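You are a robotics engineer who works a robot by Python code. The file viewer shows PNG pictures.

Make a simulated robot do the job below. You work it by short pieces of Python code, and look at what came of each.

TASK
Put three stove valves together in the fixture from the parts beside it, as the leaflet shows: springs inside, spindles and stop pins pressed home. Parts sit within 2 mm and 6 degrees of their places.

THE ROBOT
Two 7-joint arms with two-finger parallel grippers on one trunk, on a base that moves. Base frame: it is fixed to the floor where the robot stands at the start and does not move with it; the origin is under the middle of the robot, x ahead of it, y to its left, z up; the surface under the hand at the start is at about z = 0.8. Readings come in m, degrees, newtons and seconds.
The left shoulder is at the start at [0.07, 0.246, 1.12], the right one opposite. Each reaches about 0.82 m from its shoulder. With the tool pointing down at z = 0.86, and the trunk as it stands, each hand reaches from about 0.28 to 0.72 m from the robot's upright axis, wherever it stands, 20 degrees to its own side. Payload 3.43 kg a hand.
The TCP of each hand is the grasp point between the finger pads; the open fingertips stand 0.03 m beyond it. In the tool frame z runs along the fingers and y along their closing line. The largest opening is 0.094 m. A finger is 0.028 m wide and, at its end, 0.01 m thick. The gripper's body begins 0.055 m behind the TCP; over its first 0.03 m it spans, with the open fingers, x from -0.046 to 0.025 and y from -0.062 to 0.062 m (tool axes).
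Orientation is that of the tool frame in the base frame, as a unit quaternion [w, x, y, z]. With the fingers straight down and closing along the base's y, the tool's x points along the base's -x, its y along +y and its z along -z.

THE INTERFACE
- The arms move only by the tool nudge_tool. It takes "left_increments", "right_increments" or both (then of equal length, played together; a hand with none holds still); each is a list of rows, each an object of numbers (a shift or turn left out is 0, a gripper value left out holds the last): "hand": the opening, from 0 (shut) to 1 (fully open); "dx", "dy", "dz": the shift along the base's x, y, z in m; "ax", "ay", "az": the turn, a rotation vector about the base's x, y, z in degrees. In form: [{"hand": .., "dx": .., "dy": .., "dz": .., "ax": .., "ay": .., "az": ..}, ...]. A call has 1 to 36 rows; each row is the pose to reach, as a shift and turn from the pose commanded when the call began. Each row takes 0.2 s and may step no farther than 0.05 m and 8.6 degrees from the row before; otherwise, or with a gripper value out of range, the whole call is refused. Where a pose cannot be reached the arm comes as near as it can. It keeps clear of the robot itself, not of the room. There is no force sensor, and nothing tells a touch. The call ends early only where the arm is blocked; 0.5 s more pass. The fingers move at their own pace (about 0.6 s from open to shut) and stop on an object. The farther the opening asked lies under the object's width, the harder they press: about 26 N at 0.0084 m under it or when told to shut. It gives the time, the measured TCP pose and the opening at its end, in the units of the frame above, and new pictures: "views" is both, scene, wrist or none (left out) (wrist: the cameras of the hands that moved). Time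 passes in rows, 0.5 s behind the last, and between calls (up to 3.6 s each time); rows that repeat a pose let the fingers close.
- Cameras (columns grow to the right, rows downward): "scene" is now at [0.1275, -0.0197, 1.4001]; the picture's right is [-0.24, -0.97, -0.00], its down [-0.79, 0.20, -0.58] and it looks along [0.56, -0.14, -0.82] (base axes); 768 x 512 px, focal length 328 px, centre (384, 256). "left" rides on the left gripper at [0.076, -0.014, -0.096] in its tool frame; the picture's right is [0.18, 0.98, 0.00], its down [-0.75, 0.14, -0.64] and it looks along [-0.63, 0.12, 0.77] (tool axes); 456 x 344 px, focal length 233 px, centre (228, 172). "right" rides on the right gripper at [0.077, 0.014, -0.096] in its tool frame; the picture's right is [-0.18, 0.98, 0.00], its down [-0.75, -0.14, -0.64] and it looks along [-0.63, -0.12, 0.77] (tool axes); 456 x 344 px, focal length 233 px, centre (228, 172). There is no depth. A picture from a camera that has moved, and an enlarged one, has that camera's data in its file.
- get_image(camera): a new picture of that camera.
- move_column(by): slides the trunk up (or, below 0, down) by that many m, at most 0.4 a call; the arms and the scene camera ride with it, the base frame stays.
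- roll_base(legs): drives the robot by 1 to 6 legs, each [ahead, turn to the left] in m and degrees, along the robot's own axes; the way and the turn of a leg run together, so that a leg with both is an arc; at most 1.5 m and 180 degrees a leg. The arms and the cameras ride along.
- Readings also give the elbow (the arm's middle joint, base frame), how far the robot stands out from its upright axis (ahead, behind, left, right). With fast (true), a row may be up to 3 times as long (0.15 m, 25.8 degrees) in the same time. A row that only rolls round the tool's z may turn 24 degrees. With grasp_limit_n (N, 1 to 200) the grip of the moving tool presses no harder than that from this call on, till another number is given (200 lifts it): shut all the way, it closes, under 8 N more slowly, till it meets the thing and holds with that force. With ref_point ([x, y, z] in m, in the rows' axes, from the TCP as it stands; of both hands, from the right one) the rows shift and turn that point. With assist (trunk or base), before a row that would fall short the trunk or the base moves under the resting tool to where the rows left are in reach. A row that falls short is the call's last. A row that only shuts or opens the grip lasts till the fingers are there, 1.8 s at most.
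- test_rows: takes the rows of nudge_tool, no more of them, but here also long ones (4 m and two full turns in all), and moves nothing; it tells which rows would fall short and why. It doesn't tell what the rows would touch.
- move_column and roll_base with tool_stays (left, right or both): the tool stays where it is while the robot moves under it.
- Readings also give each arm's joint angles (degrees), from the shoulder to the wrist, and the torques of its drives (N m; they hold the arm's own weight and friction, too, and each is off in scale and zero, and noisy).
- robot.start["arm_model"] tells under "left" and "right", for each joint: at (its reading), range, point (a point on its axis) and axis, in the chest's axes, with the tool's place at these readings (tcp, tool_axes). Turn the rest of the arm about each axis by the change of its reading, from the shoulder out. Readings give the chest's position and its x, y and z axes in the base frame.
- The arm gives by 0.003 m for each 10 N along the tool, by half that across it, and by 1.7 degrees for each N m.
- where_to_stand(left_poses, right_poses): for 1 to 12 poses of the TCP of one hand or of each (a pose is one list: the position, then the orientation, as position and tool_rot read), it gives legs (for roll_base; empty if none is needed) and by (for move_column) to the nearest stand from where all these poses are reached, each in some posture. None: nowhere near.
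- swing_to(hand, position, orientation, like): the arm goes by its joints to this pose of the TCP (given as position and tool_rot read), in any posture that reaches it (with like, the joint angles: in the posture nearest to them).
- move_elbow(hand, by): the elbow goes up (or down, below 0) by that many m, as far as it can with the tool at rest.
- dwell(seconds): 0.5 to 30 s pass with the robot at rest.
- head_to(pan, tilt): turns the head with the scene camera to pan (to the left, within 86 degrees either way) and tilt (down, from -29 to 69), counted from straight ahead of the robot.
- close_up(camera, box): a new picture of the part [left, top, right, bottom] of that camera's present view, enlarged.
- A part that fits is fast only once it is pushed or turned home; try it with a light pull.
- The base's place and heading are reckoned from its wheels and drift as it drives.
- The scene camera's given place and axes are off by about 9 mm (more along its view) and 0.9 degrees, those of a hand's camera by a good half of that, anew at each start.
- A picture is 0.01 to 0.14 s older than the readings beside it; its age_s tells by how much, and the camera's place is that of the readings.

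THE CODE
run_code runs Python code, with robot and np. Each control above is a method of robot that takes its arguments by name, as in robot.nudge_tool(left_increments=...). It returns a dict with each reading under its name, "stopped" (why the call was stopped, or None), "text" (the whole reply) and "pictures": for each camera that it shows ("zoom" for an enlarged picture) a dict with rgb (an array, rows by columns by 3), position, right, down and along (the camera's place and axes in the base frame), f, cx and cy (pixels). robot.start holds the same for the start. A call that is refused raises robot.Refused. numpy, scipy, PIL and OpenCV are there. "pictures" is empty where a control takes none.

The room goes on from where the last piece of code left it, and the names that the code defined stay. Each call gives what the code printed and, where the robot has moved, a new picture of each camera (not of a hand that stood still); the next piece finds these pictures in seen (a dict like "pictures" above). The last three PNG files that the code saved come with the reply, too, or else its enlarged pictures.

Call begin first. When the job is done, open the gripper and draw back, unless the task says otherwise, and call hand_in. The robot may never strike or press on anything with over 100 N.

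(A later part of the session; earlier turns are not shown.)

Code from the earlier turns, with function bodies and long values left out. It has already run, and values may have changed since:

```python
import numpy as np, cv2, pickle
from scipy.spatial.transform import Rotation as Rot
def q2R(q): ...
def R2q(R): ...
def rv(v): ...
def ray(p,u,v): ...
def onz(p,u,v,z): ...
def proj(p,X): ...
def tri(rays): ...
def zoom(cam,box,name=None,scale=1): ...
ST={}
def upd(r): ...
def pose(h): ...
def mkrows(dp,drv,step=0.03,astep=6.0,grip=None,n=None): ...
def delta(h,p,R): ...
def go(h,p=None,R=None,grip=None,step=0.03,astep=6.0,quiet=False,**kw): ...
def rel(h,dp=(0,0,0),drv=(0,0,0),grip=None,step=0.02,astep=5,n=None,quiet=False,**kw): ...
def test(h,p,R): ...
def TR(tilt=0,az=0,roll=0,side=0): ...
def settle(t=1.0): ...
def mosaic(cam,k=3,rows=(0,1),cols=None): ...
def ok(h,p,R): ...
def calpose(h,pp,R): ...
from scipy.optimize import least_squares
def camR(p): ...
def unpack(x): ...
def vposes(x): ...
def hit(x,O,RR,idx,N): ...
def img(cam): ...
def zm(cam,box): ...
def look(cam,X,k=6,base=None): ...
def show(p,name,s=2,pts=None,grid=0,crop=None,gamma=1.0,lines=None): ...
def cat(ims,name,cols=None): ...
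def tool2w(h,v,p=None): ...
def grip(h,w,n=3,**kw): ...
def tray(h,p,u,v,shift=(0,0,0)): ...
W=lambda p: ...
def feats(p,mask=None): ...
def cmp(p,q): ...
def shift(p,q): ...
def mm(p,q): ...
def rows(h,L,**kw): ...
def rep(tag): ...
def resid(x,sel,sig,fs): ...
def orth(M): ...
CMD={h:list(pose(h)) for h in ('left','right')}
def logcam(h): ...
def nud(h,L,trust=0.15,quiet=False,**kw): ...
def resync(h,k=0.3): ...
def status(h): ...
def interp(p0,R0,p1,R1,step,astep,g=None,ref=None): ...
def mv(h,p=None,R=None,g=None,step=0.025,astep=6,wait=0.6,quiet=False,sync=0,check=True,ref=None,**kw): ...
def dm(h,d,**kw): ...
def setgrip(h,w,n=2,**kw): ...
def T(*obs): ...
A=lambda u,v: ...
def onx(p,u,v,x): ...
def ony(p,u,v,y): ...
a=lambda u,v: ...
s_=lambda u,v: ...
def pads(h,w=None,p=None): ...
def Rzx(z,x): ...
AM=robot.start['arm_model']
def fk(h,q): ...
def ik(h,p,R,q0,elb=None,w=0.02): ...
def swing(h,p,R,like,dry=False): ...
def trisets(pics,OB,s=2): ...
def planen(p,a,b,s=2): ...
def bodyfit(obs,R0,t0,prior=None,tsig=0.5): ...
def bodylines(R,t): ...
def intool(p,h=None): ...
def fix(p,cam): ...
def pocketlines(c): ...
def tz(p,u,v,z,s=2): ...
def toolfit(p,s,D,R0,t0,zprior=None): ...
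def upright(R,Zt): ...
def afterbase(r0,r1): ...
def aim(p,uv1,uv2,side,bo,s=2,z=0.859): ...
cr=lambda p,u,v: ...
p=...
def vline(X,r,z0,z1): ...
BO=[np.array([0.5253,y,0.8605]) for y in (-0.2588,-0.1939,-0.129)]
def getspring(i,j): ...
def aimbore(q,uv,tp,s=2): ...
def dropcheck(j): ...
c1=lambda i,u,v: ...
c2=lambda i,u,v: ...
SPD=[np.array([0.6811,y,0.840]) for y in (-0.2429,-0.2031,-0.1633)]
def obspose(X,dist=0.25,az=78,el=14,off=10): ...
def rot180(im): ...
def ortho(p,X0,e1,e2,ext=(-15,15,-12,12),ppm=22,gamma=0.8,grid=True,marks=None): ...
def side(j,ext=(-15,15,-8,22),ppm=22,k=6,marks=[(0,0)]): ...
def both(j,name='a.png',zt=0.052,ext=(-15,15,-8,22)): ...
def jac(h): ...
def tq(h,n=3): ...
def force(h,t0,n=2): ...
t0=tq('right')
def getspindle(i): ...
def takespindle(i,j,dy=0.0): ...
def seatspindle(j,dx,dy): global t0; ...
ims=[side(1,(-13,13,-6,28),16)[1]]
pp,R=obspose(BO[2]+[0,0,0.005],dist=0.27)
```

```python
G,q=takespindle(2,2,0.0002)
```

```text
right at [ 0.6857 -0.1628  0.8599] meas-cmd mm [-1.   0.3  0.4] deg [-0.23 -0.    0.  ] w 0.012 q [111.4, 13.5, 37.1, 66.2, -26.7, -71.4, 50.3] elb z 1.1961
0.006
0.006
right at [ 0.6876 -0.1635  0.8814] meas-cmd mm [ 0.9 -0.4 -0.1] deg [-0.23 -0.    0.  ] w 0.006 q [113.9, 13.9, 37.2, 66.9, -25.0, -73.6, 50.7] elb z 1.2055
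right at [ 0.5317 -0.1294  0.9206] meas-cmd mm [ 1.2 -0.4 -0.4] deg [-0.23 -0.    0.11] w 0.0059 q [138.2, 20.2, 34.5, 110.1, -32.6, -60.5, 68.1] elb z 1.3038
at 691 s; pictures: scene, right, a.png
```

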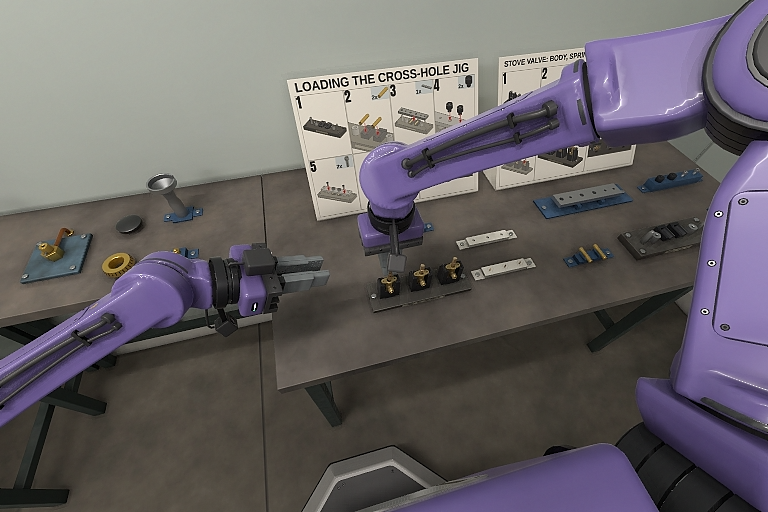

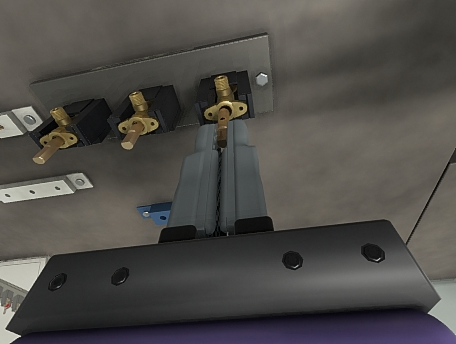

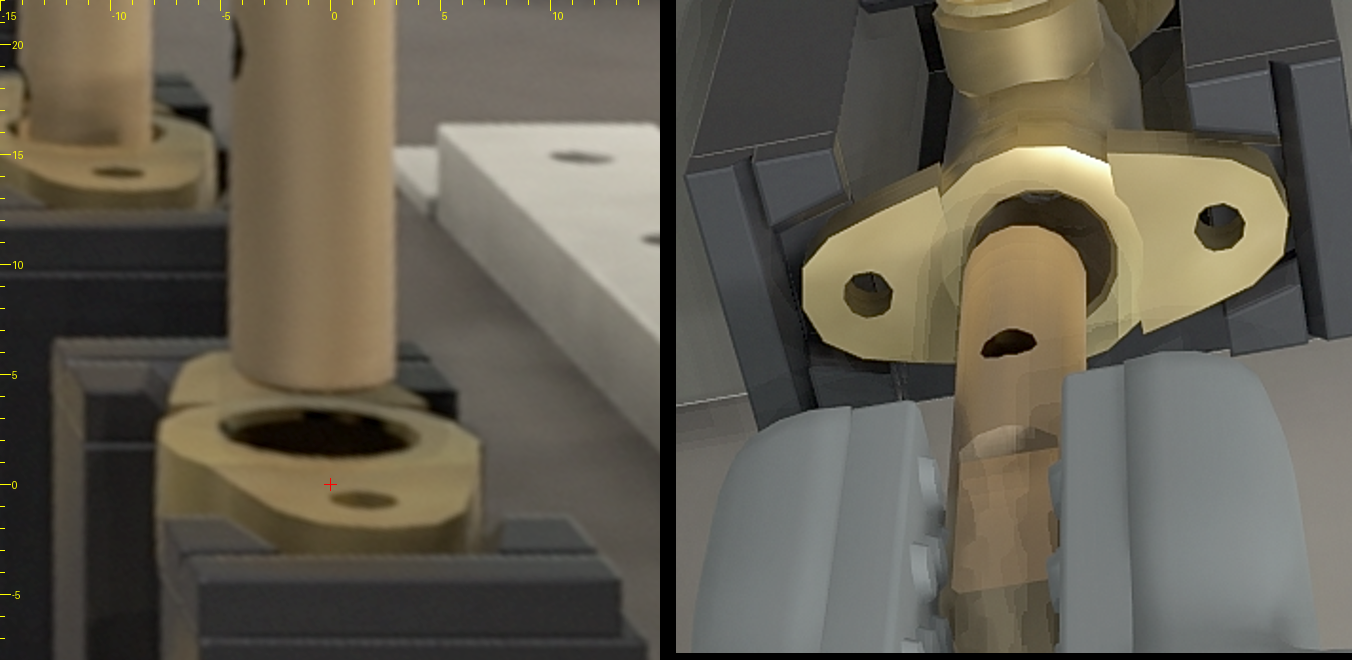

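```python
def seatspindle(j,dx,dy):
    global t0
    dm('right',[dx,dy,-1],step=0.002,quiet=True); t0=tq('right')
    dm('right',[0,0,-5],step=0.001,quiet=True); F=force('right',t0); print('F',F)
    ims=[side(j,(-8,8,-3,17),18)[1]]
    assert F[2]>-5
    dm('right',[0,0,-8.5],step=0.001,quiet=True); F=force('right',t0); print('F',F); ims.append(side(j,(-8,8,-3,17),18)[1])
    for i in range(6):
        if F[2]<-12: break
        dm('right',[0,0,-1.5],step=0.00075); F=force('right',t0); print('F',F)
    ims.append(side(j,(-8,8,-3,17),18)[1])
    dm('right',[0,0,-F[2]*0.3+1.0],step=0.001); print('F',force('right',t0)); ims.append(side(j,(-8,8,-3,17),18)[1])
    cat(ims,'a.png')
seatspindle(2,0.1,1.0)
```

```text
F [-0.8 -0.5  0.8]
F [-1.2 -0.4  1.5]
right at [ 0.5315 -0.1274  0.9053] meas-cmd mm [0.9 0.6 0.3] deg [-0.34 -0.    0.11] w 0.0059 q [136.4, 18.9, 33.7, 109.9, -34.2, -57.9, 68.1] elb z 1.2976
F [-0.7 -0.1  0.3]
right at [ 0.5315 -0.1274  0.9049] meas-cmd mm [0.9 0.6 1.4] deg [-0.34 -0.    0.11] w 0.0059 q [136.4, 18.9, 33.7, 109.9, -34.2, -57.9, 68.1] elb z 1.2976
F [-1.4 -0.3 -1.4]
right at [ 0.5313 -0.1278  0.9054] meas-cmd mm [0.7 0.2 3.4] deg [-0.23 -0.11  0.  ] w 0.0059 q [136.4, 19.0, 33.6, 110.0, -34.3, -57.8, 68.0] elb z 1.298
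F [-1.4 -0.2 -7.5]
right at [ 0.5313 -0.1277  0.9053] meas-cmd mm [0.7 0.3 4.8] deg [-0.23 -0.11  0.  ] w 0.0059 q [135.9, 19.6, 34.3, 109.8, -35.0, -58.6, 68.9] elb z 1.2907
F [ -0.    2.6 -12.7]
right at [ 0.5299 -0.1277  0.9055] meas-cmd mm [-0.7  0.3  0.2] deg [-0.11 -0.   -0.23] w 0.0059 q [136.1, 19.7, 34.3, 109.9, -34.9, -58.6, 68.9] elb z 1.295
F [-0.9  0.8 -3.8]
at 713 s; pictures: scene, right, a.png
```

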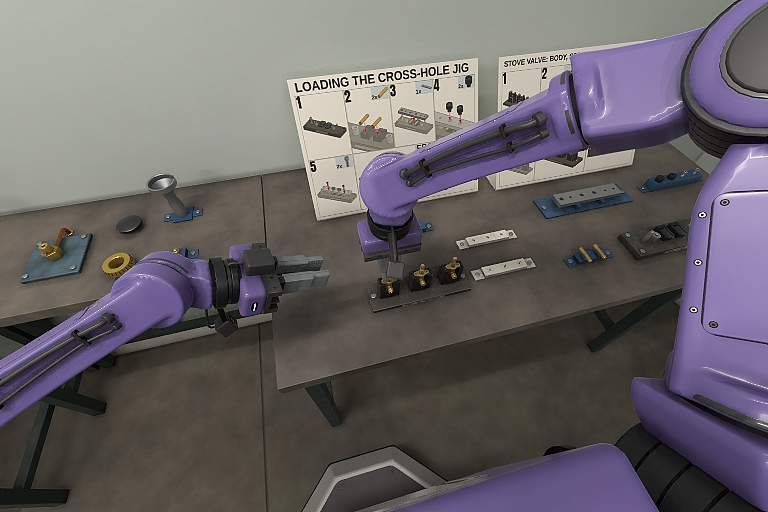

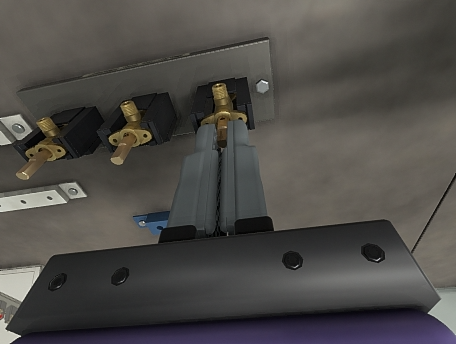

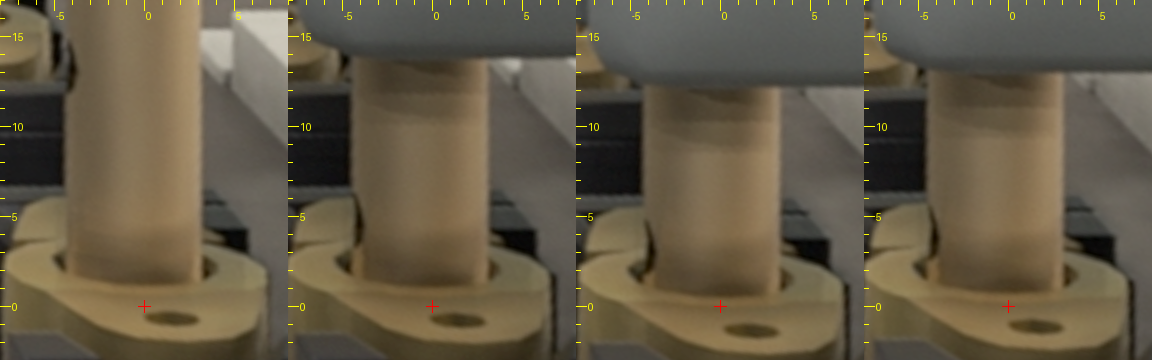

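```python
dm('right',[0.2,0,1.9],step=0.001); print('F',force('right',t0)); ims=[side(2,(-13,13,-6,28),16)[1]]
dm('right',[0.2,0,-2.0],step=0.001); print('F',force('right',t0)); ims.append(side(2,(-13,13,-6,28),16)[1])
setgrip('right',0.018,n=3); settle(0.5)
dm('right',[0,0,35],step=0.008)
ims.append(side(2,(-13,13,-6,28),16)[1]); cat(ims,'a.png')
mv('right',[0.47,-0.205,0.945],TR(15,0),g=0.0942); mv('right',[0.47,-0.205,0.925],TR(22,0))
b=img('right'); FV=[look('right',c+[0,0,0.008],6,b) for c in BO]
cat([show(p,None,1.5,gamma=0.7,crop=(78,0,378,344)).rotate(180) for p in FV[::-1]],'b.png')
```

```text
right at [ 0.5307 -0.128   0.9064] meas-cmd mm [-0.1  0.  -0.8] deg [-0.11 -0.   -0.11] w 0.0059 q [136.2, 19.7, 34.3, 110.0, -34.8, -58.7, 68.8] elb z 1.295
F [-1.1 -0.2  1.3]
right at [ 0.531  -0.1275  0.9057] meas-cmd mm [0.  0.5 0.5] deg [-0.11 -0.   -0.11] w 0.0059 q [136.1, 19.6, 34.2, 110.0, -34.9, -58.6, 68.8] elb z 1.2977
F [-1.6  0.4 -1.2]
right at [ 0.5302 -0.1289  0.9395] meas-cmd mm [-0.8 -0.9 -0.7] deg [-0.11 -0.    0.  ] w 0.0178 q [140.4, 20.8, 35.3, 110.0, -29.9, -63.4, 68.1] elb z 1.3102
right at [ 0.4703 -0.2044  0.9454] meas-cmd mm [0.3 0.6 0.4] deg [ 0.11 -0.06  0.01] w 0.094 q [162.5, 31.9, 18.6, 137.6, -58.4, -45.4, 76.9] elb z 1.3428
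right at [ 0.4702 -0.2052  0.9255] meas-cmd mm [ 0.2 -0.2  0.5] deg [-0.22  0.1  -0.04] w 0.094 q [162.5, 24.3, 14.9, 142.0, -80.0, -32.8, 92.9] elb z 1.3597
at 724 s; pictures: scene, right, a.png, b.png
```

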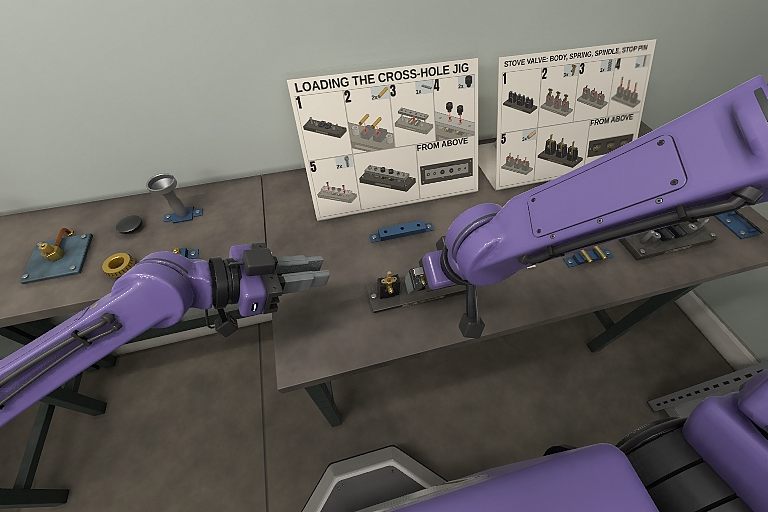

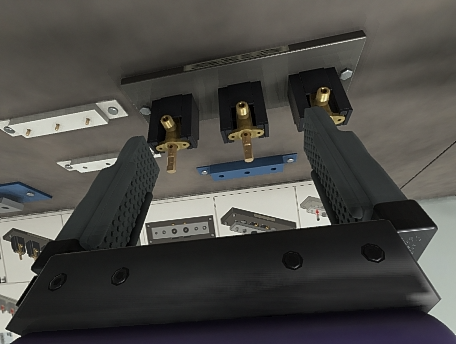

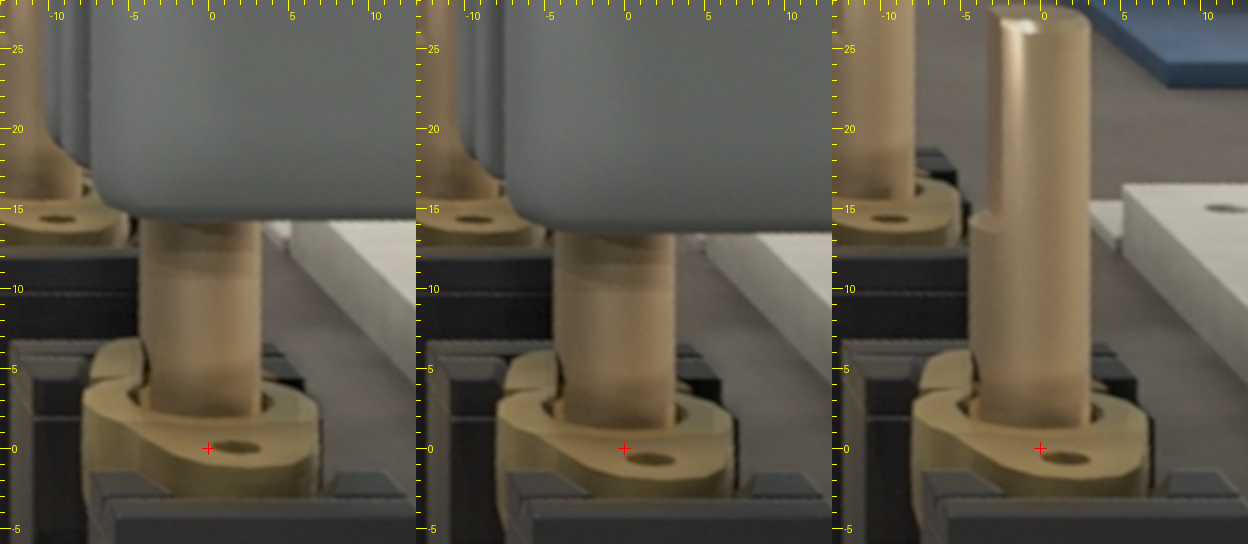

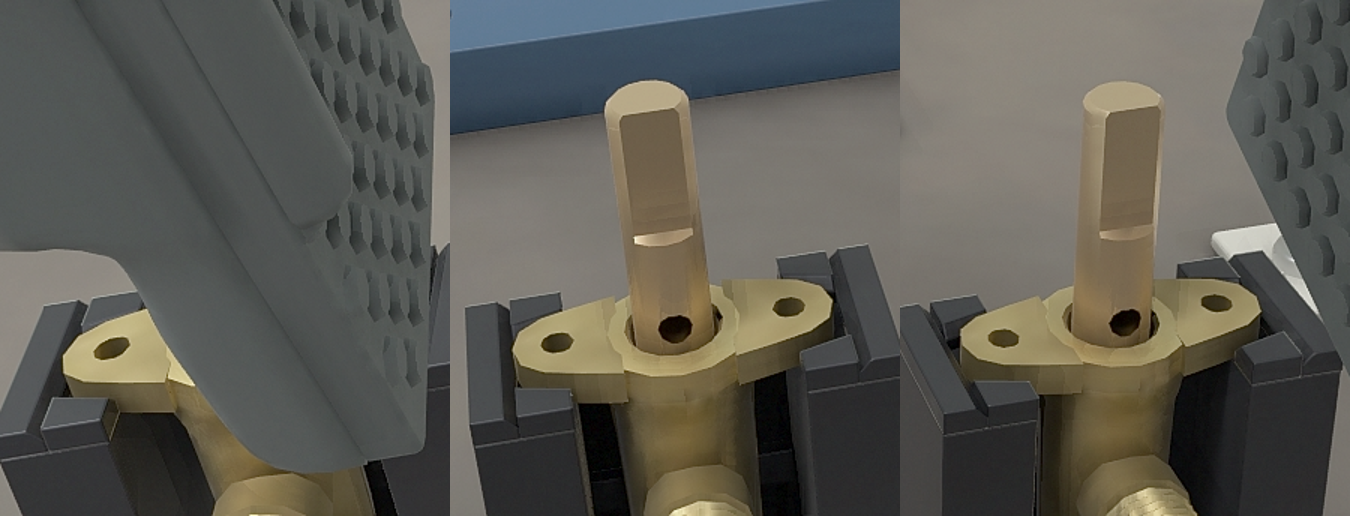

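```python
PNc=np.array([0.531,-0.388,0.812])
mv('right',[0.49,-0.39,0.925],TR(22,0)); mv('right',[0.505,-0.40,0.860],TR(22,0))
b=img('right'); PN1=[look('right',PNc+[0,dy,0],6,b) for dy in (-0.035,0,0.035)]
mv('right',[0.555,-0.40,0.865],TR(-15,0))
b=img('right'); PN2=[look('right',PNc+[0,dy,0],6,b) for dy in (-0.035,0,0.035)]
cat([show(p,None,3,crop=(153,97,303,247)) for p in PN1+PN2],'a.png',3)
```

```text
right at [ 0.4912 -0.3884  0.9233] meas-cmd mm [ 1.2  1.6 -1.7] deg [-0.13  0.1   0.09] w 0.094 q [169.5, 22.6, -22.5, 131.4, -25.4, -13.3, 0.3] elb z 1.3649
right at [ 0.5047 -0.4009  0.8614] meas-cmd mm [-0.3 -0.9  1.4] deg [-0.13  0.1   0.09] w 0.094 q [154.8, 26.0, -20.8, 125.7, -28.9, -2.7, -2.7] elb z 1.3301
right at [ 0.5555 -0.399   0.8657] meas-cmd mm [0.5 1.  0.7] deg [ 0.11  0.06 -0.01] w 0.094 q [132.6, 23.0, -3.9, 87.4, -0.9, -69.0, 13.5] elb z 1.2703
at 732 s; pictures: scene, right, a.png
```

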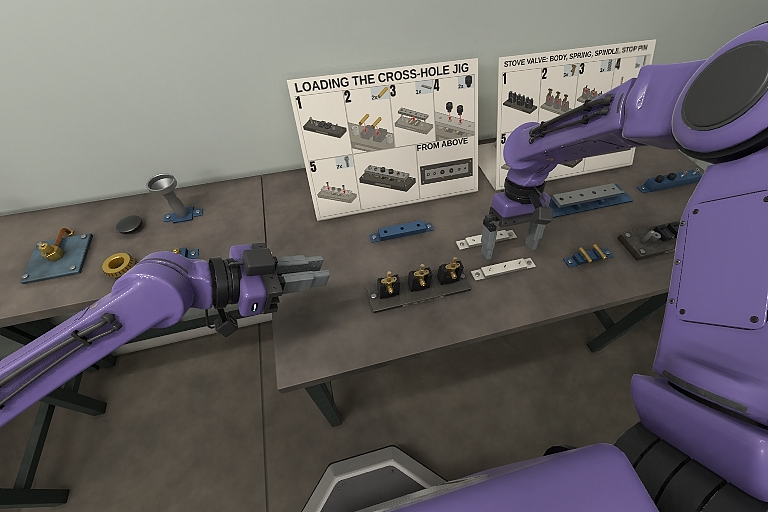

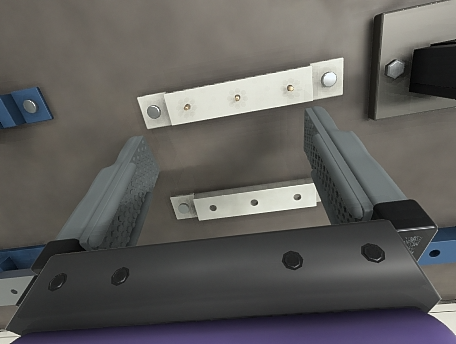

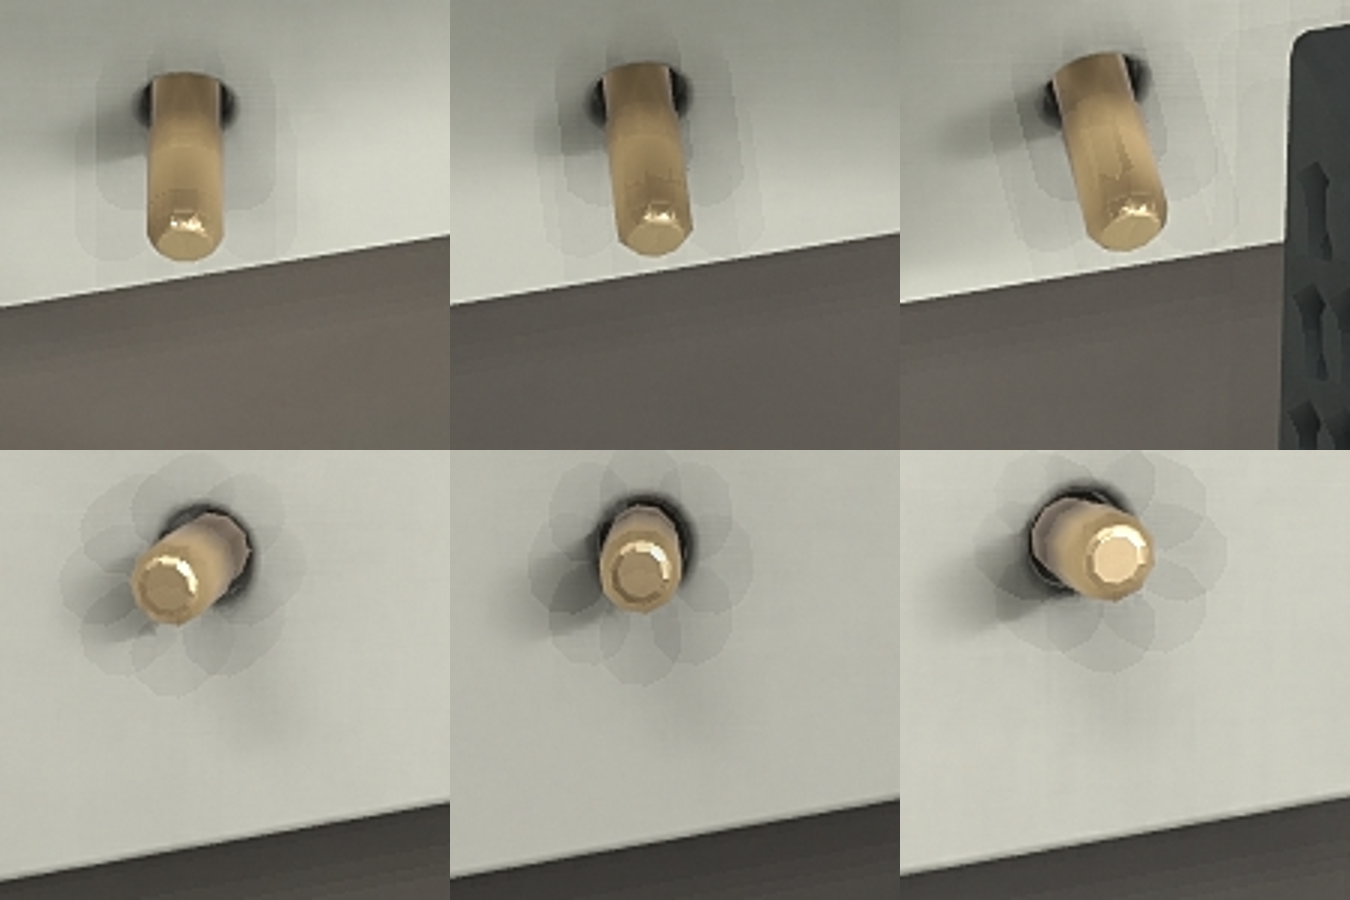

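```python
c1=lambda i,u,v:(PN1[i],1,153+(u-450*i)/3,97+v/3); c2=lambda i,u,v:(PN2[i],1,153+(u-450*i)/3,97+(v-450)/3)
PIN=[]
for i,(t1,h1,t2,h2,wd) in enumerate([((185,243),(186,104),(167,586),(207,553),76),((657,237),(640,97),(640,573),(645,543),76),((1130,231),(1095,88),(1116,556),(1078,538),82)]):
    A,r=T(c1(i,*t1),c2(i,*t2)); B,r2=T(c1(i,*h1),c2(i,*h2)); PIN.append(A)
    print(A,r,B,(A-B)*1000,'dia',wd/3/PN1[i]['f']*((A-PN1[i]['position'])@PN1[i]['along'])*1000)
for th in (30,45):
    Rp=TR(-th,0,180); Ri=rv([0,-90,0])@Rp
    cor=np.array([0.0132,0,0.0305])
    for e in ([0.3,-0.45,1.25],[0.25,-0.5,1.15]):
      for sg in (1,-1):
        q0=np.array([130,35,20,90,-20,-80,-130*sg])
        print(th,sg,'pick',ik('right',PIN[1]-Rp@cor,Rp,q0,np.array(e)))
        for j in (0,2): print('    ins',ik('right',BO[j]+[-0.01,0,0.003]-Ri@cor,Ri,np.array([140,50,30,130,-100*sg,-40,-30*sg]),np.array(e)))
```

```text
[ 0.5268 -0.4234  0.8159] [0.01 0.01] [ 0.5268 -0.4233  0.8091] [ 0.0444 -0.0745  6.8197] dia 2.9479815811779306
[ 0.5266 -0.3886  0.816 ] [0.02 0.02] [ 0.5265 -0.3886  0.8092] [ 0.1486 -0.0821  6.7308] dia 2.8677633105061253
[ 0.5263 -0.3539  0.8161] [0.08 0.08] [ 0.5263 -0.3539  0.8091] [-0.0481 -0.0666  6.9963] dia 3.0088049618281754
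30 1 pick (array([ 120.1,   41.4,   22.7,   81. ,  -16.4,  -98.9, -139.1]), 0.01, array([ 0.35  , -0.4291,  1.2013]))
    ins (array([ 131.5,   26.9,    0.7,  144. , -164. ,  -84.5,    1.4]), 21.0, array([ 0.3549, -0.377 ,  1.2611]))
    ins (array([ 107.5,   32.1,   40. ,  142.7, -134.3, -107.2,  -14.7]), 0.02, array([ 0.3921, -0.384 ,  1.1676]))
30 -1 pick (array([114.3,  -9.5, -35.5,  81. ,  53.8, -88.7, 172. ]), 0.06, array([ 0.4143, -0.2156,  1.2091]))
    ins (array([170. ,  89. , -39.9, 144. , 164. , -63.2, -52.9]), 46.1, array([ 0.1616, -0.5363,  1.0947]))
    ins (array([ -23.5,   12.6,  147. ,  141.9,  164. ,  -75.5, -124.3]), 11.64, array([ 0.0506, -0.2937,  0.8398]))
30 1 pick (array([  98. ,   57.3,   62.3,   81. ,  -29.6, -121.6, -118. ]), 0.01, array([ 0.3204, -0.4759,  1.1235]))
    ins (array([ 131.4,   27.1,    0.7,  144. , -164. ,  -84.5,    1.1]), 21.0, array([ 0.3546, -0.378 ,  1.2607]))
    ins (array([  82.4,   48.3,   60.7,  142.7, -144.6, -110.3,  -35.3]), 0.02, array([ 0.3498, -0.4454,  1.0698]))
30 -1 pick (array([114.3,  -9.5, -35.5,  81. ,  53.8, -88.7, 172. ]), 0.06, array([ 0.4143, -0.2156,  1.2091]))
    ins (array([170. ,  89. , -39.9, 144. , 164. , -63.2, -52.9]), 46.1, array([ 0.1616, -0.5363,  1.0946]))
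    ins (array([ -23.5,   12.6,  147. ,  141.9,  164. ,  -75.5, -124.3]), 11.64, array([ 0.0506, -0.2937,  0.8398]))
45 1 pick (array([ 105.2,   35.5,   31.4,   62.1,   -0.3, -125.7, -129.7]), 0.02, array([ 0.3843, -0.4021,  1.1519]))
    ins (array([ 145.8,   47. ,    4.3,  144. , -148. ,  -54.9,  -43.2]), 19.88, array([ 0.2781, -0.4565,  1.2604]))
    ins (array([ 117.7,   35.9,   43.1,  142.5, -121.6,  -85.8,  -32.5]), 0.01, array([ 0.3699, -0.3996,  1.2077]))
45 -1 pick (array([  91.3,  -20.6,  -66.5,   71.9,   89.9, -119.1,  172. ]), 28.38, array([ 0.4224, -0.1701,  1.1067]))
    ins (array([147.5, -23. , -11. , 144. , 164. , -50. ,  54.7]), 30.86, array([ 0.3107, -0.1385,  1.323 ]))
    ins (array([164.1, -23. ,  14.6, 141.8, 164. , -24.5,  53.7]), 67.75, array([ 0.2414, -0.1264,  1.3578]))
45 1 pick (array([  88.7,   46.3,   67.6,   62.2,   -8.3, -148.2, -105.4]), 0.02, array([ 0.3612, -0.4368,  1.0959]))
    ins (array([ 140.3,   67.8,   12.1,  144. , -140.8,  -62.7,  -63.8]), 19.88, array([ 0.2376, -0.5121,  1.1825]))
    ins (array([  91.1,   50.1,   65.6,  142.5, -123.3,  -99.7,  -45.7]), 0.02, array([ 0.3482, -0.4514,  1.1038]))
45 -1 pick (array([  91.3,  -20.6,  -66.5,   71.9,   90. , -119.1,  172. ]), 28.38, array([ 0.4224, -0.1701,  1.1066]))
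    ins (array([147.5, -23. , -11. , 144. , 164. , -50. ,  54.7]), 30.86, array([ 0.3107, -0.1385,  1.323 ]))
    ins (array([164.1, -23. ,  14.6, 141.8, 164. , -24.5,  53.7]), 67.75, array([ 0.2414, -0.1264,  1.3578]))
at 732 s; pictures: none, as the robot has not moved
```

```python
mv('right',[0.54,-0.40,0.96],TR(0,0),g=0.02)
th=40; Rp=TR(th,0); Ri=Rzx([np.cos(np.radians(th)),0,-np.sin(np.radians(th))],[0,0,1]); cor=np.array([0.0132,0,0.0305])
ch=list(ST['chest position'])
for bx,dz in ((-0.05,0),(-0.09,0),(-0.05,0.08)):
    ST['chest position']=[bx,ch[1],ch[2]+dz]; print('base',bx,dz)
    e=np.array([0.2+bx,-0.45,1.25+dz])
    print('  pick',ik('right',PIN[1]-Rp@cor,Rp,np.array([130,35,20,90,-60,-40,60.]),e), ik('right',PIN[1]-TR(th,90)@cor,TR(th,90),np.array([130,35,20,90,-60,-40,-30.]),e))
    for j in (0,2):
        for q0 in ([130,50,30,120,-130,-60,-40],[130,50,30,120,50,60,140]):
            print('  ins',j,ik('right',BO[j]+[-0.01,0,0.003]-Ri@cor,Ri,np.array(q0,float),e))
    pp,R=obspose(BO[0]+[0,0,0.005],dist=0.27); print('  left',ik('left',pp,R,np.array(ST['left_joint angles'])))
ST['chest position']=ch
```

```text
right at [ 0.5388 -0.3996  0.9594] meas-cmd mm [-1.2  0.4 -0.6] deg [-0.   -0.   -0.11] w 0.0202 q [157.4, 22.8, -10.7, 104.9, -6.1, -58.0, 10.6] elb z 1.3456
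base -0.05 0
  pick (array([137.5,  47.1,   4. , 107.5,  33.3,  17.9, -87.7]), 0.0, array([ 0.1761, -0.4571,  1.2386])) (array([105.8,  42.4,  22.6,  51.5,  27.5, -88.6, -94. ]), 0.02, array([ 0.2405, -0.4334,  1.146 ]))
  ins 0 (array([ 132.2,   46.1,   19.2,  125.9, -146.9,  -50.3,  -49.3]), 0.01, array([ 0.1927, -0.4483,  1.2311]))
  ins 0 (array([132.2,  46.1,  19.1, 125.9,   6.7,  50.3, 104.4]), 0.01, array([ 0.1926, -0.4483,  1.2312]))
  ins 2 (array([ 113.5,   33.4,   44.8,  121.5, -128.7,  -71. ,  -45.6]), 0.02, array([ 0.2606, -0.3883,  1.1939]))
  ins 2 (array([113.5,  33.4,  44.8, 121.6,  12. ,  71.1,  95.1]), 0.02, array([ 0.2606, -0.3883,  1.1939]))
  left (array([ 64.6,  20.4, 110.8,  85.4, -73.9, -43.6, -21. ]), 0.01, array([0.2781, 0.3209, 1.001 ]))
base -0.09 0
  pick (array([ 129.7,   46.2,   12.2,   98.2,   51.2,   16.9, -105.2]), 0.01, array([ 0.156 , -0.4512,  1.2208])) (array([  89.4,   34. ,   35. ,   24. ,   33.1, -104.9,  -84.6]), 0.1, array([ 0.2292, -0.3942,  1.0855]))
  ins 0 (array([ 127.1,   44.5,   24.6,  117.4, -143.5,  -46. ,  -55.1]), 0.01, array([ 0.1679, -0.4404,  1.2206]))
  ins 0 (array([127.1,  44.5,  24.6, 117.4,  12.5,  46. , 101. ]), 0.01, array([ 0.1679, -0.4405,  1.2206]))
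  ins 2 (array([ 111.7,   31.6,   46.2,  113.3, -128.1,  -65.1,  -51.6]), 0.02, array([ 0.227 , -0.38  ,  1.1886]))
  ins 2 (array([111.7,  31.6,  46.2, 113.3,  16.5,  65.1,  93. ]), 0.02, array([ 0.227 , -0.38  ,  1.1886]))
  left (array([ 65.3,  14.8, 114.1,  73.4, -67.3, -48.4, -29.4]), 0.01, array([0.2453, 0.2941, 1.0032]))
base -0.05 0.08
  pick (array([ 119.4,   46.8,   11. ,  100. , -164. ,  -20.3,  127. ]), 0.01, array([ 0.2105, -0.4536,  1.2663])) (array([ 88.5,  38.6,  29.6,  38.2,  30.2, -88.8, -98.8]), 0.05, array([ 0.2546, -0.4156,  1.1602]))
  ins 0 (array([ 114.9,   42.9,   22.7,  118. , -159.1,  -54. ,  -37.6]), 0.01, array([ 0.2309, -0.4351,  1.26  ]))
  ins 0 (array([114.9,  42.9,  22.7, 118. ,  -7.7,  54. , 113.9]), 0.01, array([ 0.2309, -0.4351,  1.2601]))
  ins 2 (array([ 101.1,   29.3,   42.9,  113.8, -139.8,  -71.2,  -38.6]), 0.02, array([ 0.2816, -0.3704,  1.2215]))
  ins 2 (array([101.1,  29.3,  42.8, 113.8,   0.8,  71.2, 102.1]), 0.02, array([ 0.2816, -0.3704,  1.2216]))
  left (array([ 55.9,  18.1, 111.1,  79.7, -73.6, -40.1, -33.6]), 0.01, array([0.2607, 0.3099, 1.0418]))
at 734 s; pictures: scene, right
```

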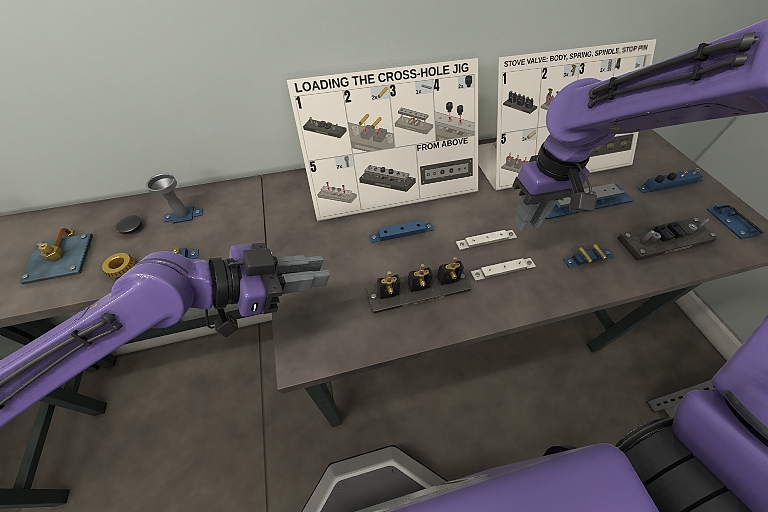

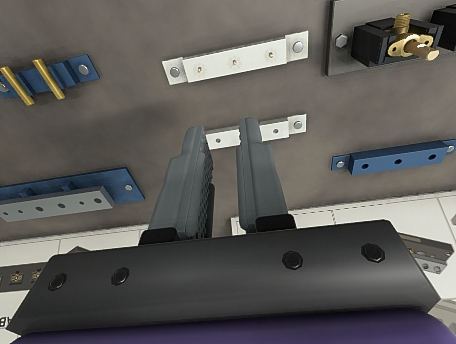

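```python
c0=np.array(ST['chest position'])
r=upd(robot.roll_base(legs=[[-0.12,0]])); print(r['stopped']); settle(1.0); print(ST['chest position'],ST['chest axes'])
for h in CMD: CMD[h]=list(pose(h))
pp=np.array([0.47,-0.39,0.94])
q,e,el=ik('right',pp,Rp,np.array([137,47,4,107,33,18,-88.]),np.array([0.15,-0.45,1.27])); print(q,e,el, ST['right_joint angles'])
swing('right',pp,Rp,q,dry=True)
```

```text
None
[-0.0501, 0.0006, 1.1125] [[1.0, -0.0011, 0.0001], [0.0011, 1.0, 0.0], [-0.0001, 0.0, 1.0]]
[  27.8   91.2  147.   121.4   47.1   60.8 -155.9] 0.02 [ 0.0467 -0.5354  1.1153] [157.4, 22.8, -10.7, 104.9, -6.1, -58.0, 10.6]
path box [ 0.419  -0.3972  0.8757] [ 0.5352 -0.057   0.9602]
at 736 s; pictures: scene, right, left
```

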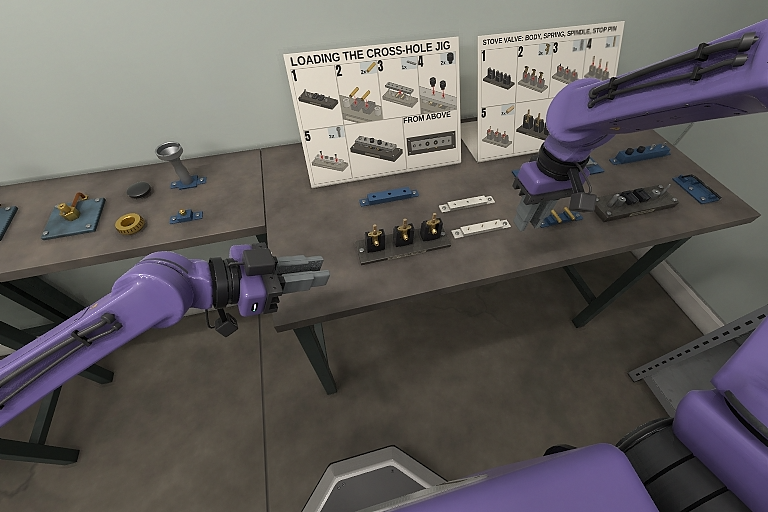

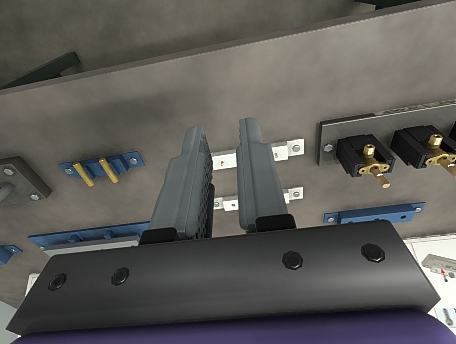

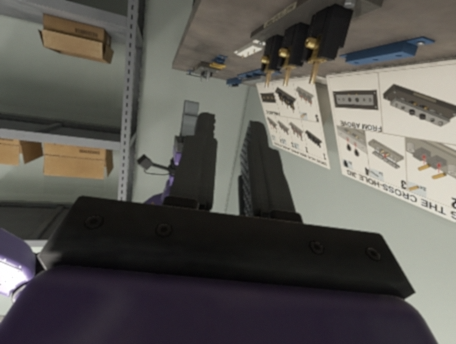

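```python
def ik2(h,p,R,q0,elb):
    q,e,el=ik(h,p,R,np.array(q0,float),w=0.002)
    lo,hi=np.array(AM[h]['range']).T
    def f(qq):
        P,Rt,pts=fk(h,qq); return np.r_[(P-p)*1000,np.degrees(Rot.from_matrix(Rt@R.T).as_rotvec())*5,(pts[3]-elb)*10,(qq-q)*0.002]
    s=least_squares(f,np.clip(q,lo+1,hi-1),bounds=(lo,hi),x_scale=10); return s.x.round(1),round(float(np.linalg.norm(s.fun[:6])),2),fk(h,s.x)[2][3]
e=np.array([0.15,-0.45,1.27])
for az in (-45,-30,-15,0,30):
    R=TR(th,az); print(az)
    for dz in (0,0.05,0.12): print('   ',ik2('right',PIN[1]-R@cor+[0,0,dz],R,[137,47,4,107,0,40,-60],e))
```

```text
-45
    (array([124.4,  41.2,  23.3, 103.7,  42.7,  63.3, -79.1]), 0.01, array([ 0.2212, -0.4275,  1.2176]))
    (array([132.5,  42.9,  22.8, 106.5,  47.4,  66.4, -86.4]), 0.01, array([ 0.2003, -0.4343,  1.2411]))
    (array([141.9,  45.5,  24.4, 107.9,  52.9,  72.6, -97.9]), 0.0, array([ 0.1716, -0.4435,  1.2626]))
-30
    (array([130. ,  43.4,  15.9, 107.7,  38.7,  49.2, -80.9]), 0.01, array([ 0.2038, -0.4384,  1.2296]))
    (array([139. ,  44.7,  14.7, 110.5,  46.4,  51.2, -90. ]), 0.0, array([ 0.1799, -0.444 ,  1.253 ]))
    (array([ 149.6,   47.2,   15.5,  111.9,   56. ,   56.8, -104.2]), 0.0, array([ 0.1471, -0.4526,  1.2728]))
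-15
    (array([134.7,  44.5,   8.5, 108.9,  34.8,  33.3, -82.1]), 0.01, array([ 0.1895, -0.4453,  1.2392]))
    (array([144.4,  45.3,   6.6, 111.7,  47.3,  34.3, -94.9]), 0.0, array([ 0.1638, -0.4488,  1.2632]))
    (array([ 156. ,   47.4,    6.7,  113.2,   63.5,   39.8, -114.7]), 0.0, array([ 0.1275, -0.4564,  1.282 ]))
0
    (array([137.6,  44.8,   2.3, 107.4,  28.9,  16.4, -80.7]), 0.0, array([ 0.1809, -0.4486,  1.245 ]))
    (array([ 147.6,   45. ,   -0.1,  110.2,   54.7,   16.6, -105.9]), 0.0, array([ 0.1547, -0.4502,  1.2696]))
    (array([159.6,  46.3,  -0.6, 111.6, -84.5, -23.6,  53.9]), 0.0, array([ 0.1171, -0.4552,  1.2896]))
30
    (array([135.9,  45.6,  -1.9,  96.6,  35.3, -18.3, -94.7]), 0.0, array([ 0.1816, -0.4531,  1.237 ]))
    (array([145.6,  45. ,  -4.9,  99.4,  19.9, -21. , -76.5]), 0.0, array([ 0.1589, -0.4522,  1.2632]))
    (array([157.1,  45. ,  -6.2, 100.8,   3. , -28.1, -54. ]), 0.0, array([ 0.1258, -0.4524,  1.2878]))
at 736 s; pictures: none, as the robot has not moved
```

```python
Rp=TR(th,-15); EL=np.array([0.15,-0.45,1.27])
mv('right',[0.46,-0.42,1.0],sync=0.5)
pp=PIN[0]-Rp@cor+[0,0,0.15]
q,e,el=ik2('right',pp,Rp,[156,47,7,113,63,40,-115],EL); print(q,e,el)
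swing('right',pp,Rp,q)
mv('right',PIN[0]-Rp@cor+[0,0,0.05],sync=0.33); mv('right',PIN[0]-Rp@cor+[0,0,0.012],g=0.016,sync=0.25)
q=look('right',PIN[0],6); show(q,'a.png',2,lines=vline(PIN[0],0.0015,0.809,0.816)+pads('right',p=q))
```

```text
right at [ 0.4607 -0.4192  1.0002] meas-cmd mm [0.7 0.8 0.2] deg [0. 0. 0.] w 0.0202 q [153.9, 23.4, -8.3, 91.4, -0.4, -70.0, 11.2] elb z 1.3368
[ 162.8   47.7    1.3  110.2   75.1   37.7 -127.4] 0.01 [ 0.1062 -0.4591  1.2906]
path box [ 0.4604 -0.421   0.9981] [ 0.5802 -0.3491  1.0537]
right at [ 0.5174 -0.4204  0.997 ] meas-cmd mm [-0.3  0.6 -0.8] deg [ 0.1  -0.14 -0.12] w 0.0202 q [162.6, 47.3, 1.3, 110.4, 74.8, 37.4, -126.4] elb z 1.2923
right at [ 0.5173 -0.4228  0.8977] meas-cmd mm [-0.4 -1.8 -0.1] deg [ 0.1  -0.14 -0.12] w 0.0202 q [146.4, 51.1, 4.5, 109.3, 50.0, 33.0, -103.3] elb z 1.2489
right at [ 0.519  -0.4215  0.857 ] meas-cmd mm [ 1.3 -0.5 -2.8] deg [ 0.07 -0.09 -0.08] w 0.016 q [137.1, 53.3, 9.4, 106.8, 40.4, 33.5, -96.8] elb z 1.2216
at 745 s; pictures: scene, right, a.png
```

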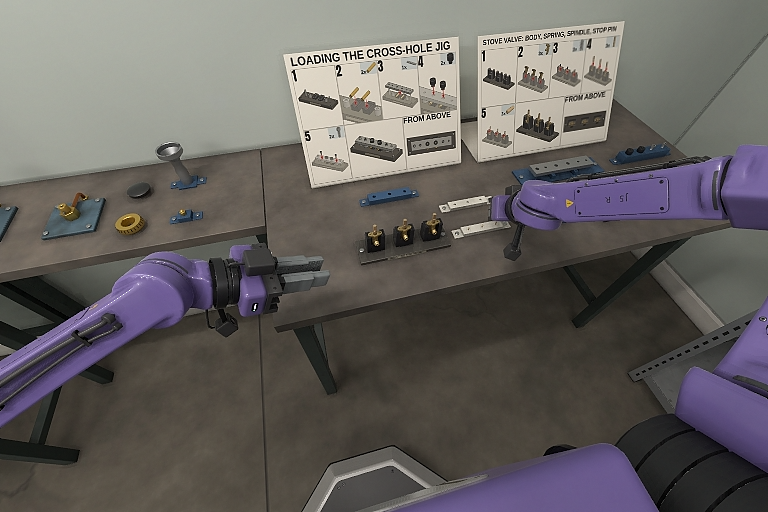

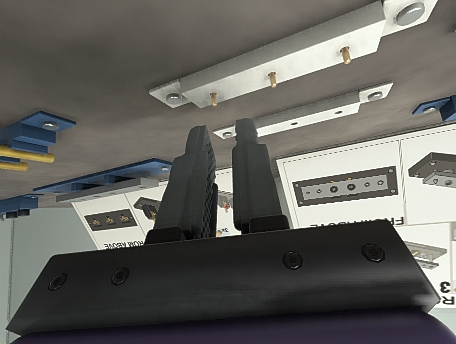

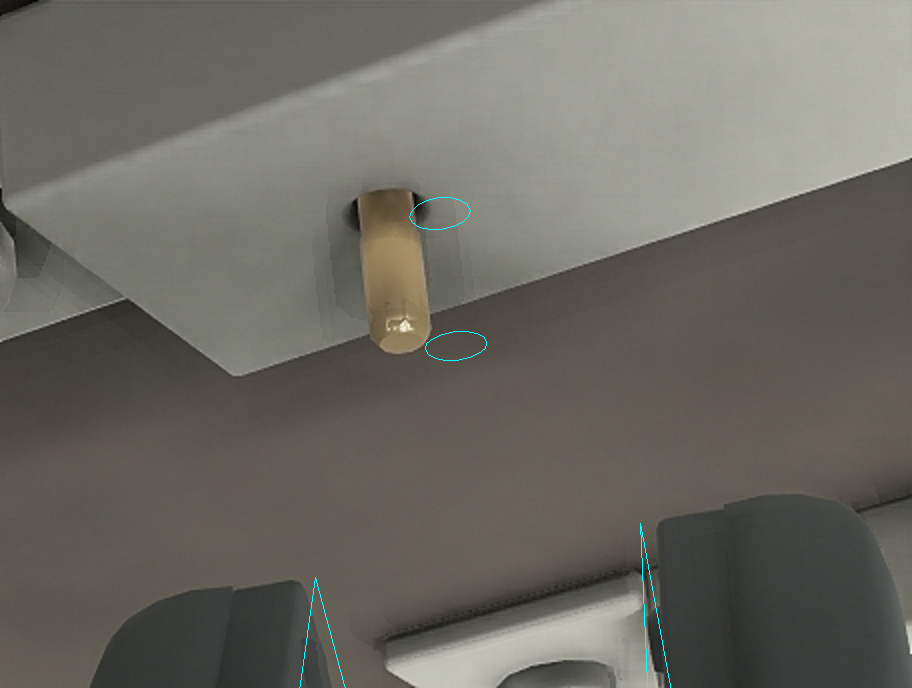

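```python
b=img('right'); off=np.array([-0.0007,-0.0026,0])
PV=[look('right',X+off-[0,0,0.003],6,b) for X in PIN]
cat([show(p,None,3,crop=(153,97,303,247)) for p in PV],'a.png',3)
```

```text
at 745 s; pictures: a.png
```

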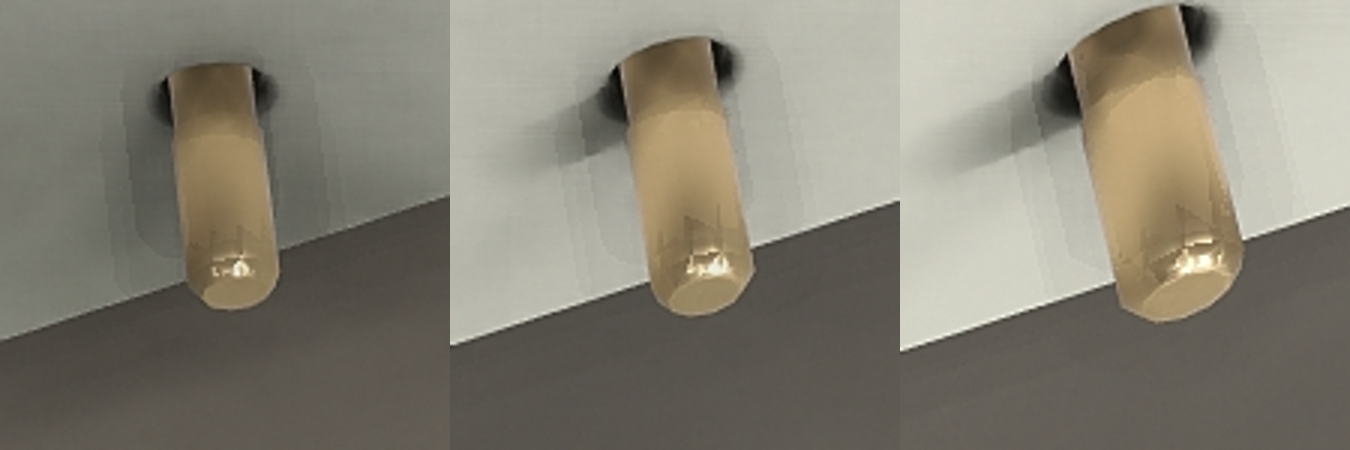

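```python
def locate(obs,X0):
    """obs: (pic,u,v,model offset mm); yaw free a little"""
    def f(x):
        R=rv([0,0,x[3]]); out=[]
        for p,u,v,m in obs:
            o,d=ray(p,u,v); out+=list(np.cross(X0+x[:3]*1e-3+R@np.array(m)*1e-3-o,d)*1000/0.08)
        return np.r_[out,x[0]/3,x[1]/3,x[2]/1.0,x[3]/0.4]
    r=least_squares(f,np.zeros(4)); print('locate',r.x,'cost',round(r.cost,1),'sd',np.sqrt(np.diag(np.linalg.inv(r.jac.T@r.jac))).round(2)); return X0+r.x[:3]*1e-3,r.x[3]
cc=lambda i,u,v:(PV[i],153+(u-450*i)/3,97+v/3)
Xh,yaw=locate([(*cc(0,235,294),(0,-35,0)),(*cc(1,702,296),(0,0,0)),(*cc(2,1182,297),(0,35,0)),(*cc(0,213,96),(0,-35,-6.85)),(*cc(1,668,78),(0,0,-6.85)),(*cc(2,1131,57),(0,35,-6.85))],PIN[1])
PIN=[Xh+rv([0,0,yaw])@np.array([0,s*0.035,0]) for s in (-1,0,1)]; print(PIN)
P,R=PV[0]['poses']['right']; print('tool',P,'cmd',CMD['right'][0]); dcmd=CMD['right'][0]-P
corG=np.array([0.0128,0,0.0305])
mv('right',PIN[0]-Rp@corG+[0,0,0.003]+dcmd,g=0.012,step=0.003)
q=look('right',PIN[0],6); show(q,'a.png',2,lines=vline(PIN[0],0.0015,PIN[0][2]-0.00685,PIN[0][2])+pads('right',p=q))
```

```text
locate [-1.3336 -2.012  -0.2625  0.1622] cost 4.1 sd [0.14 0.04 0.08 0.12]
[array([ 0.5254, -0.4256,  0.8157]), array([ 0.5253, -0.3906,  0.8157]), array([ 0.5252, -0.3556,  0.8157])]
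tool [ 0.5188 -0.4217  0.8579] cmd [ 0.518  -0.4211  0.8591]
right at [ 0.5158 -0.422   0.8507] meas-cmd mm [ 0.6  0.5 -0.8] deg [ 0.05 -0.07 -0.06] w 0.0118 q [136.3, 54.2, 9.5, 107.1, 38.3, 33.8, -95.7] elb z 1.2186
at 746 s; pictures: scene, right, a.png
```

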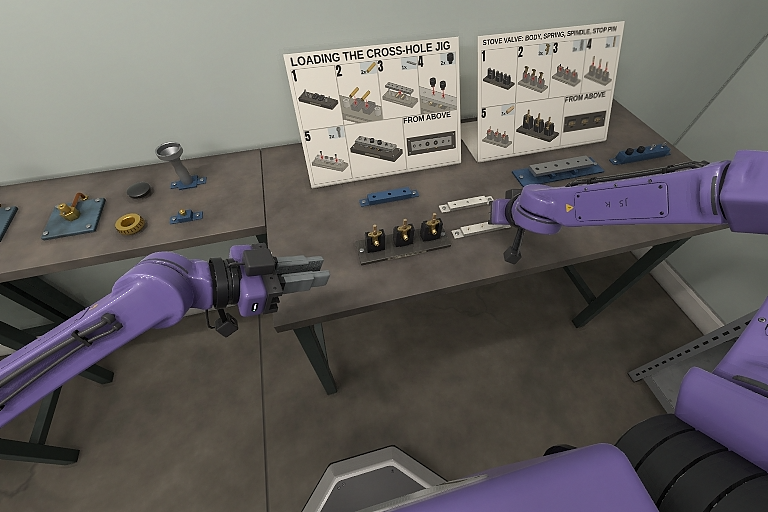

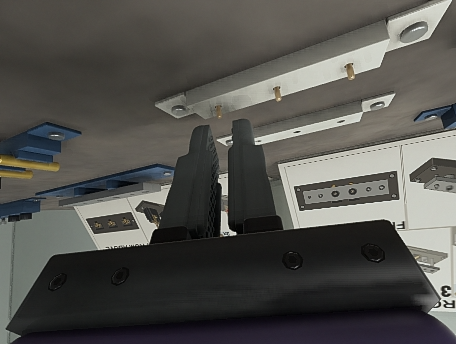

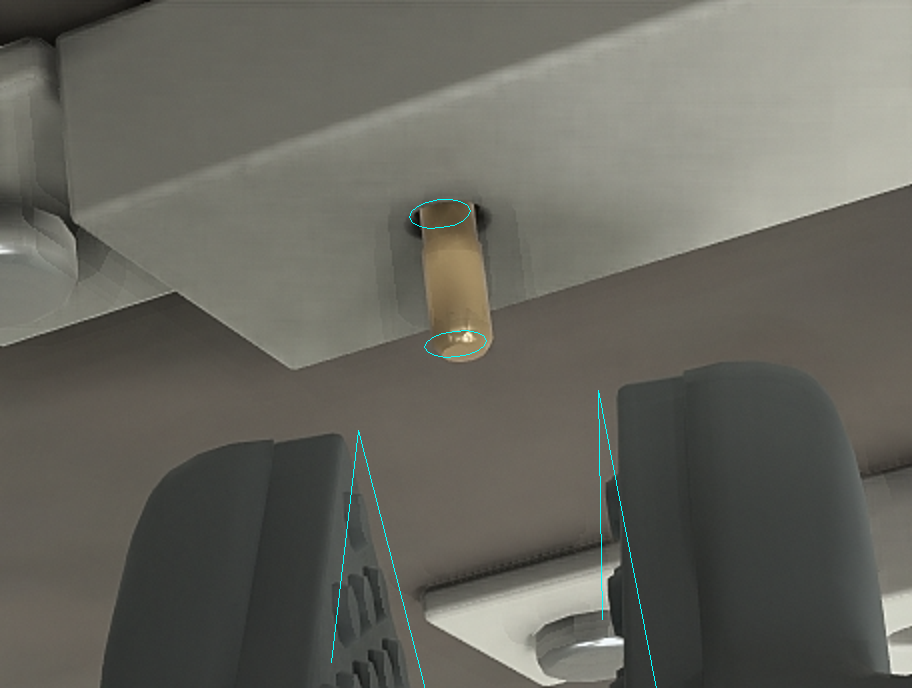

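```python
print(status if not callable(status) else status())
print(CMD)
p=img('right')
show(p,'r0',2)
print(pose('right'))
import inspect
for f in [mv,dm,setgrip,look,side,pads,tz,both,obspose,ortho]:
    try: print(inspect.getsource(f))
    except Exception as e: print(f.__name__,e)
```

```text
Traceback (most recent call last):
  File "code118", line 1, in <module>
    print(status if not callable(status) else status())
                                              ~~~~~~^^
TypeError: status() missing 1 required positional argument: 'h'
at 746 s; pictures: none, as the robot has not moved
```

```python
print(CMD)
p=img('right')
show(p,'r0',2)
print(pose('right'))
import inspect
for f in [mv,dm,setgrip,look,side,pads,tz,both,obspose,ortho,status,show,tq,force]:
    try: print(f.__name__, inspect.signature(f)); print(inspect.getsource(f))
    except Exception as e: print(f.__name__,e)
```

```text
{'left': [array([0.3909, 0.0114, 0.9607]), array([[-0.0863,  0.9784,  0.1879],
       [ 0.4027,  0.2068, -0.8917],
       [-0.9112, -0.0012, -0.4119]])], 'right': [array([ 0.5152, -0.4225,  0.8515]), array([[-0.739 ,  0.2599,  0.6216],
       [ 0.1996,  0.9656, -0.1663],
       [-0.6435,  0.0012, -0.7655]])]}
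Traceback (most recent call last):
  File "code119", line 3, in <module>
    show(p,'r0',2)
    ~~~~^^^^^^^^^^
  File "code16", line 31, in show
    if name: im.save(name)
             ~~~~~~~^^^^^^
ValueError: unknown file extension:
at 746 s; pictures: none, as the robot has not moved
```

```python
p=img('right')
show(p,'r0.png',2)
print(pose('right'))
```

```text
(array([ 0.5158, -0.422 ,  0.8507]), array([[-0.738 ,  0.2609,  0.6224],
       [ 0.201 ,  0.9654, -0.1663],
       [-0.6442,  0.0024, -0.7649]]))
at 746 s; pictures: r0.png
```

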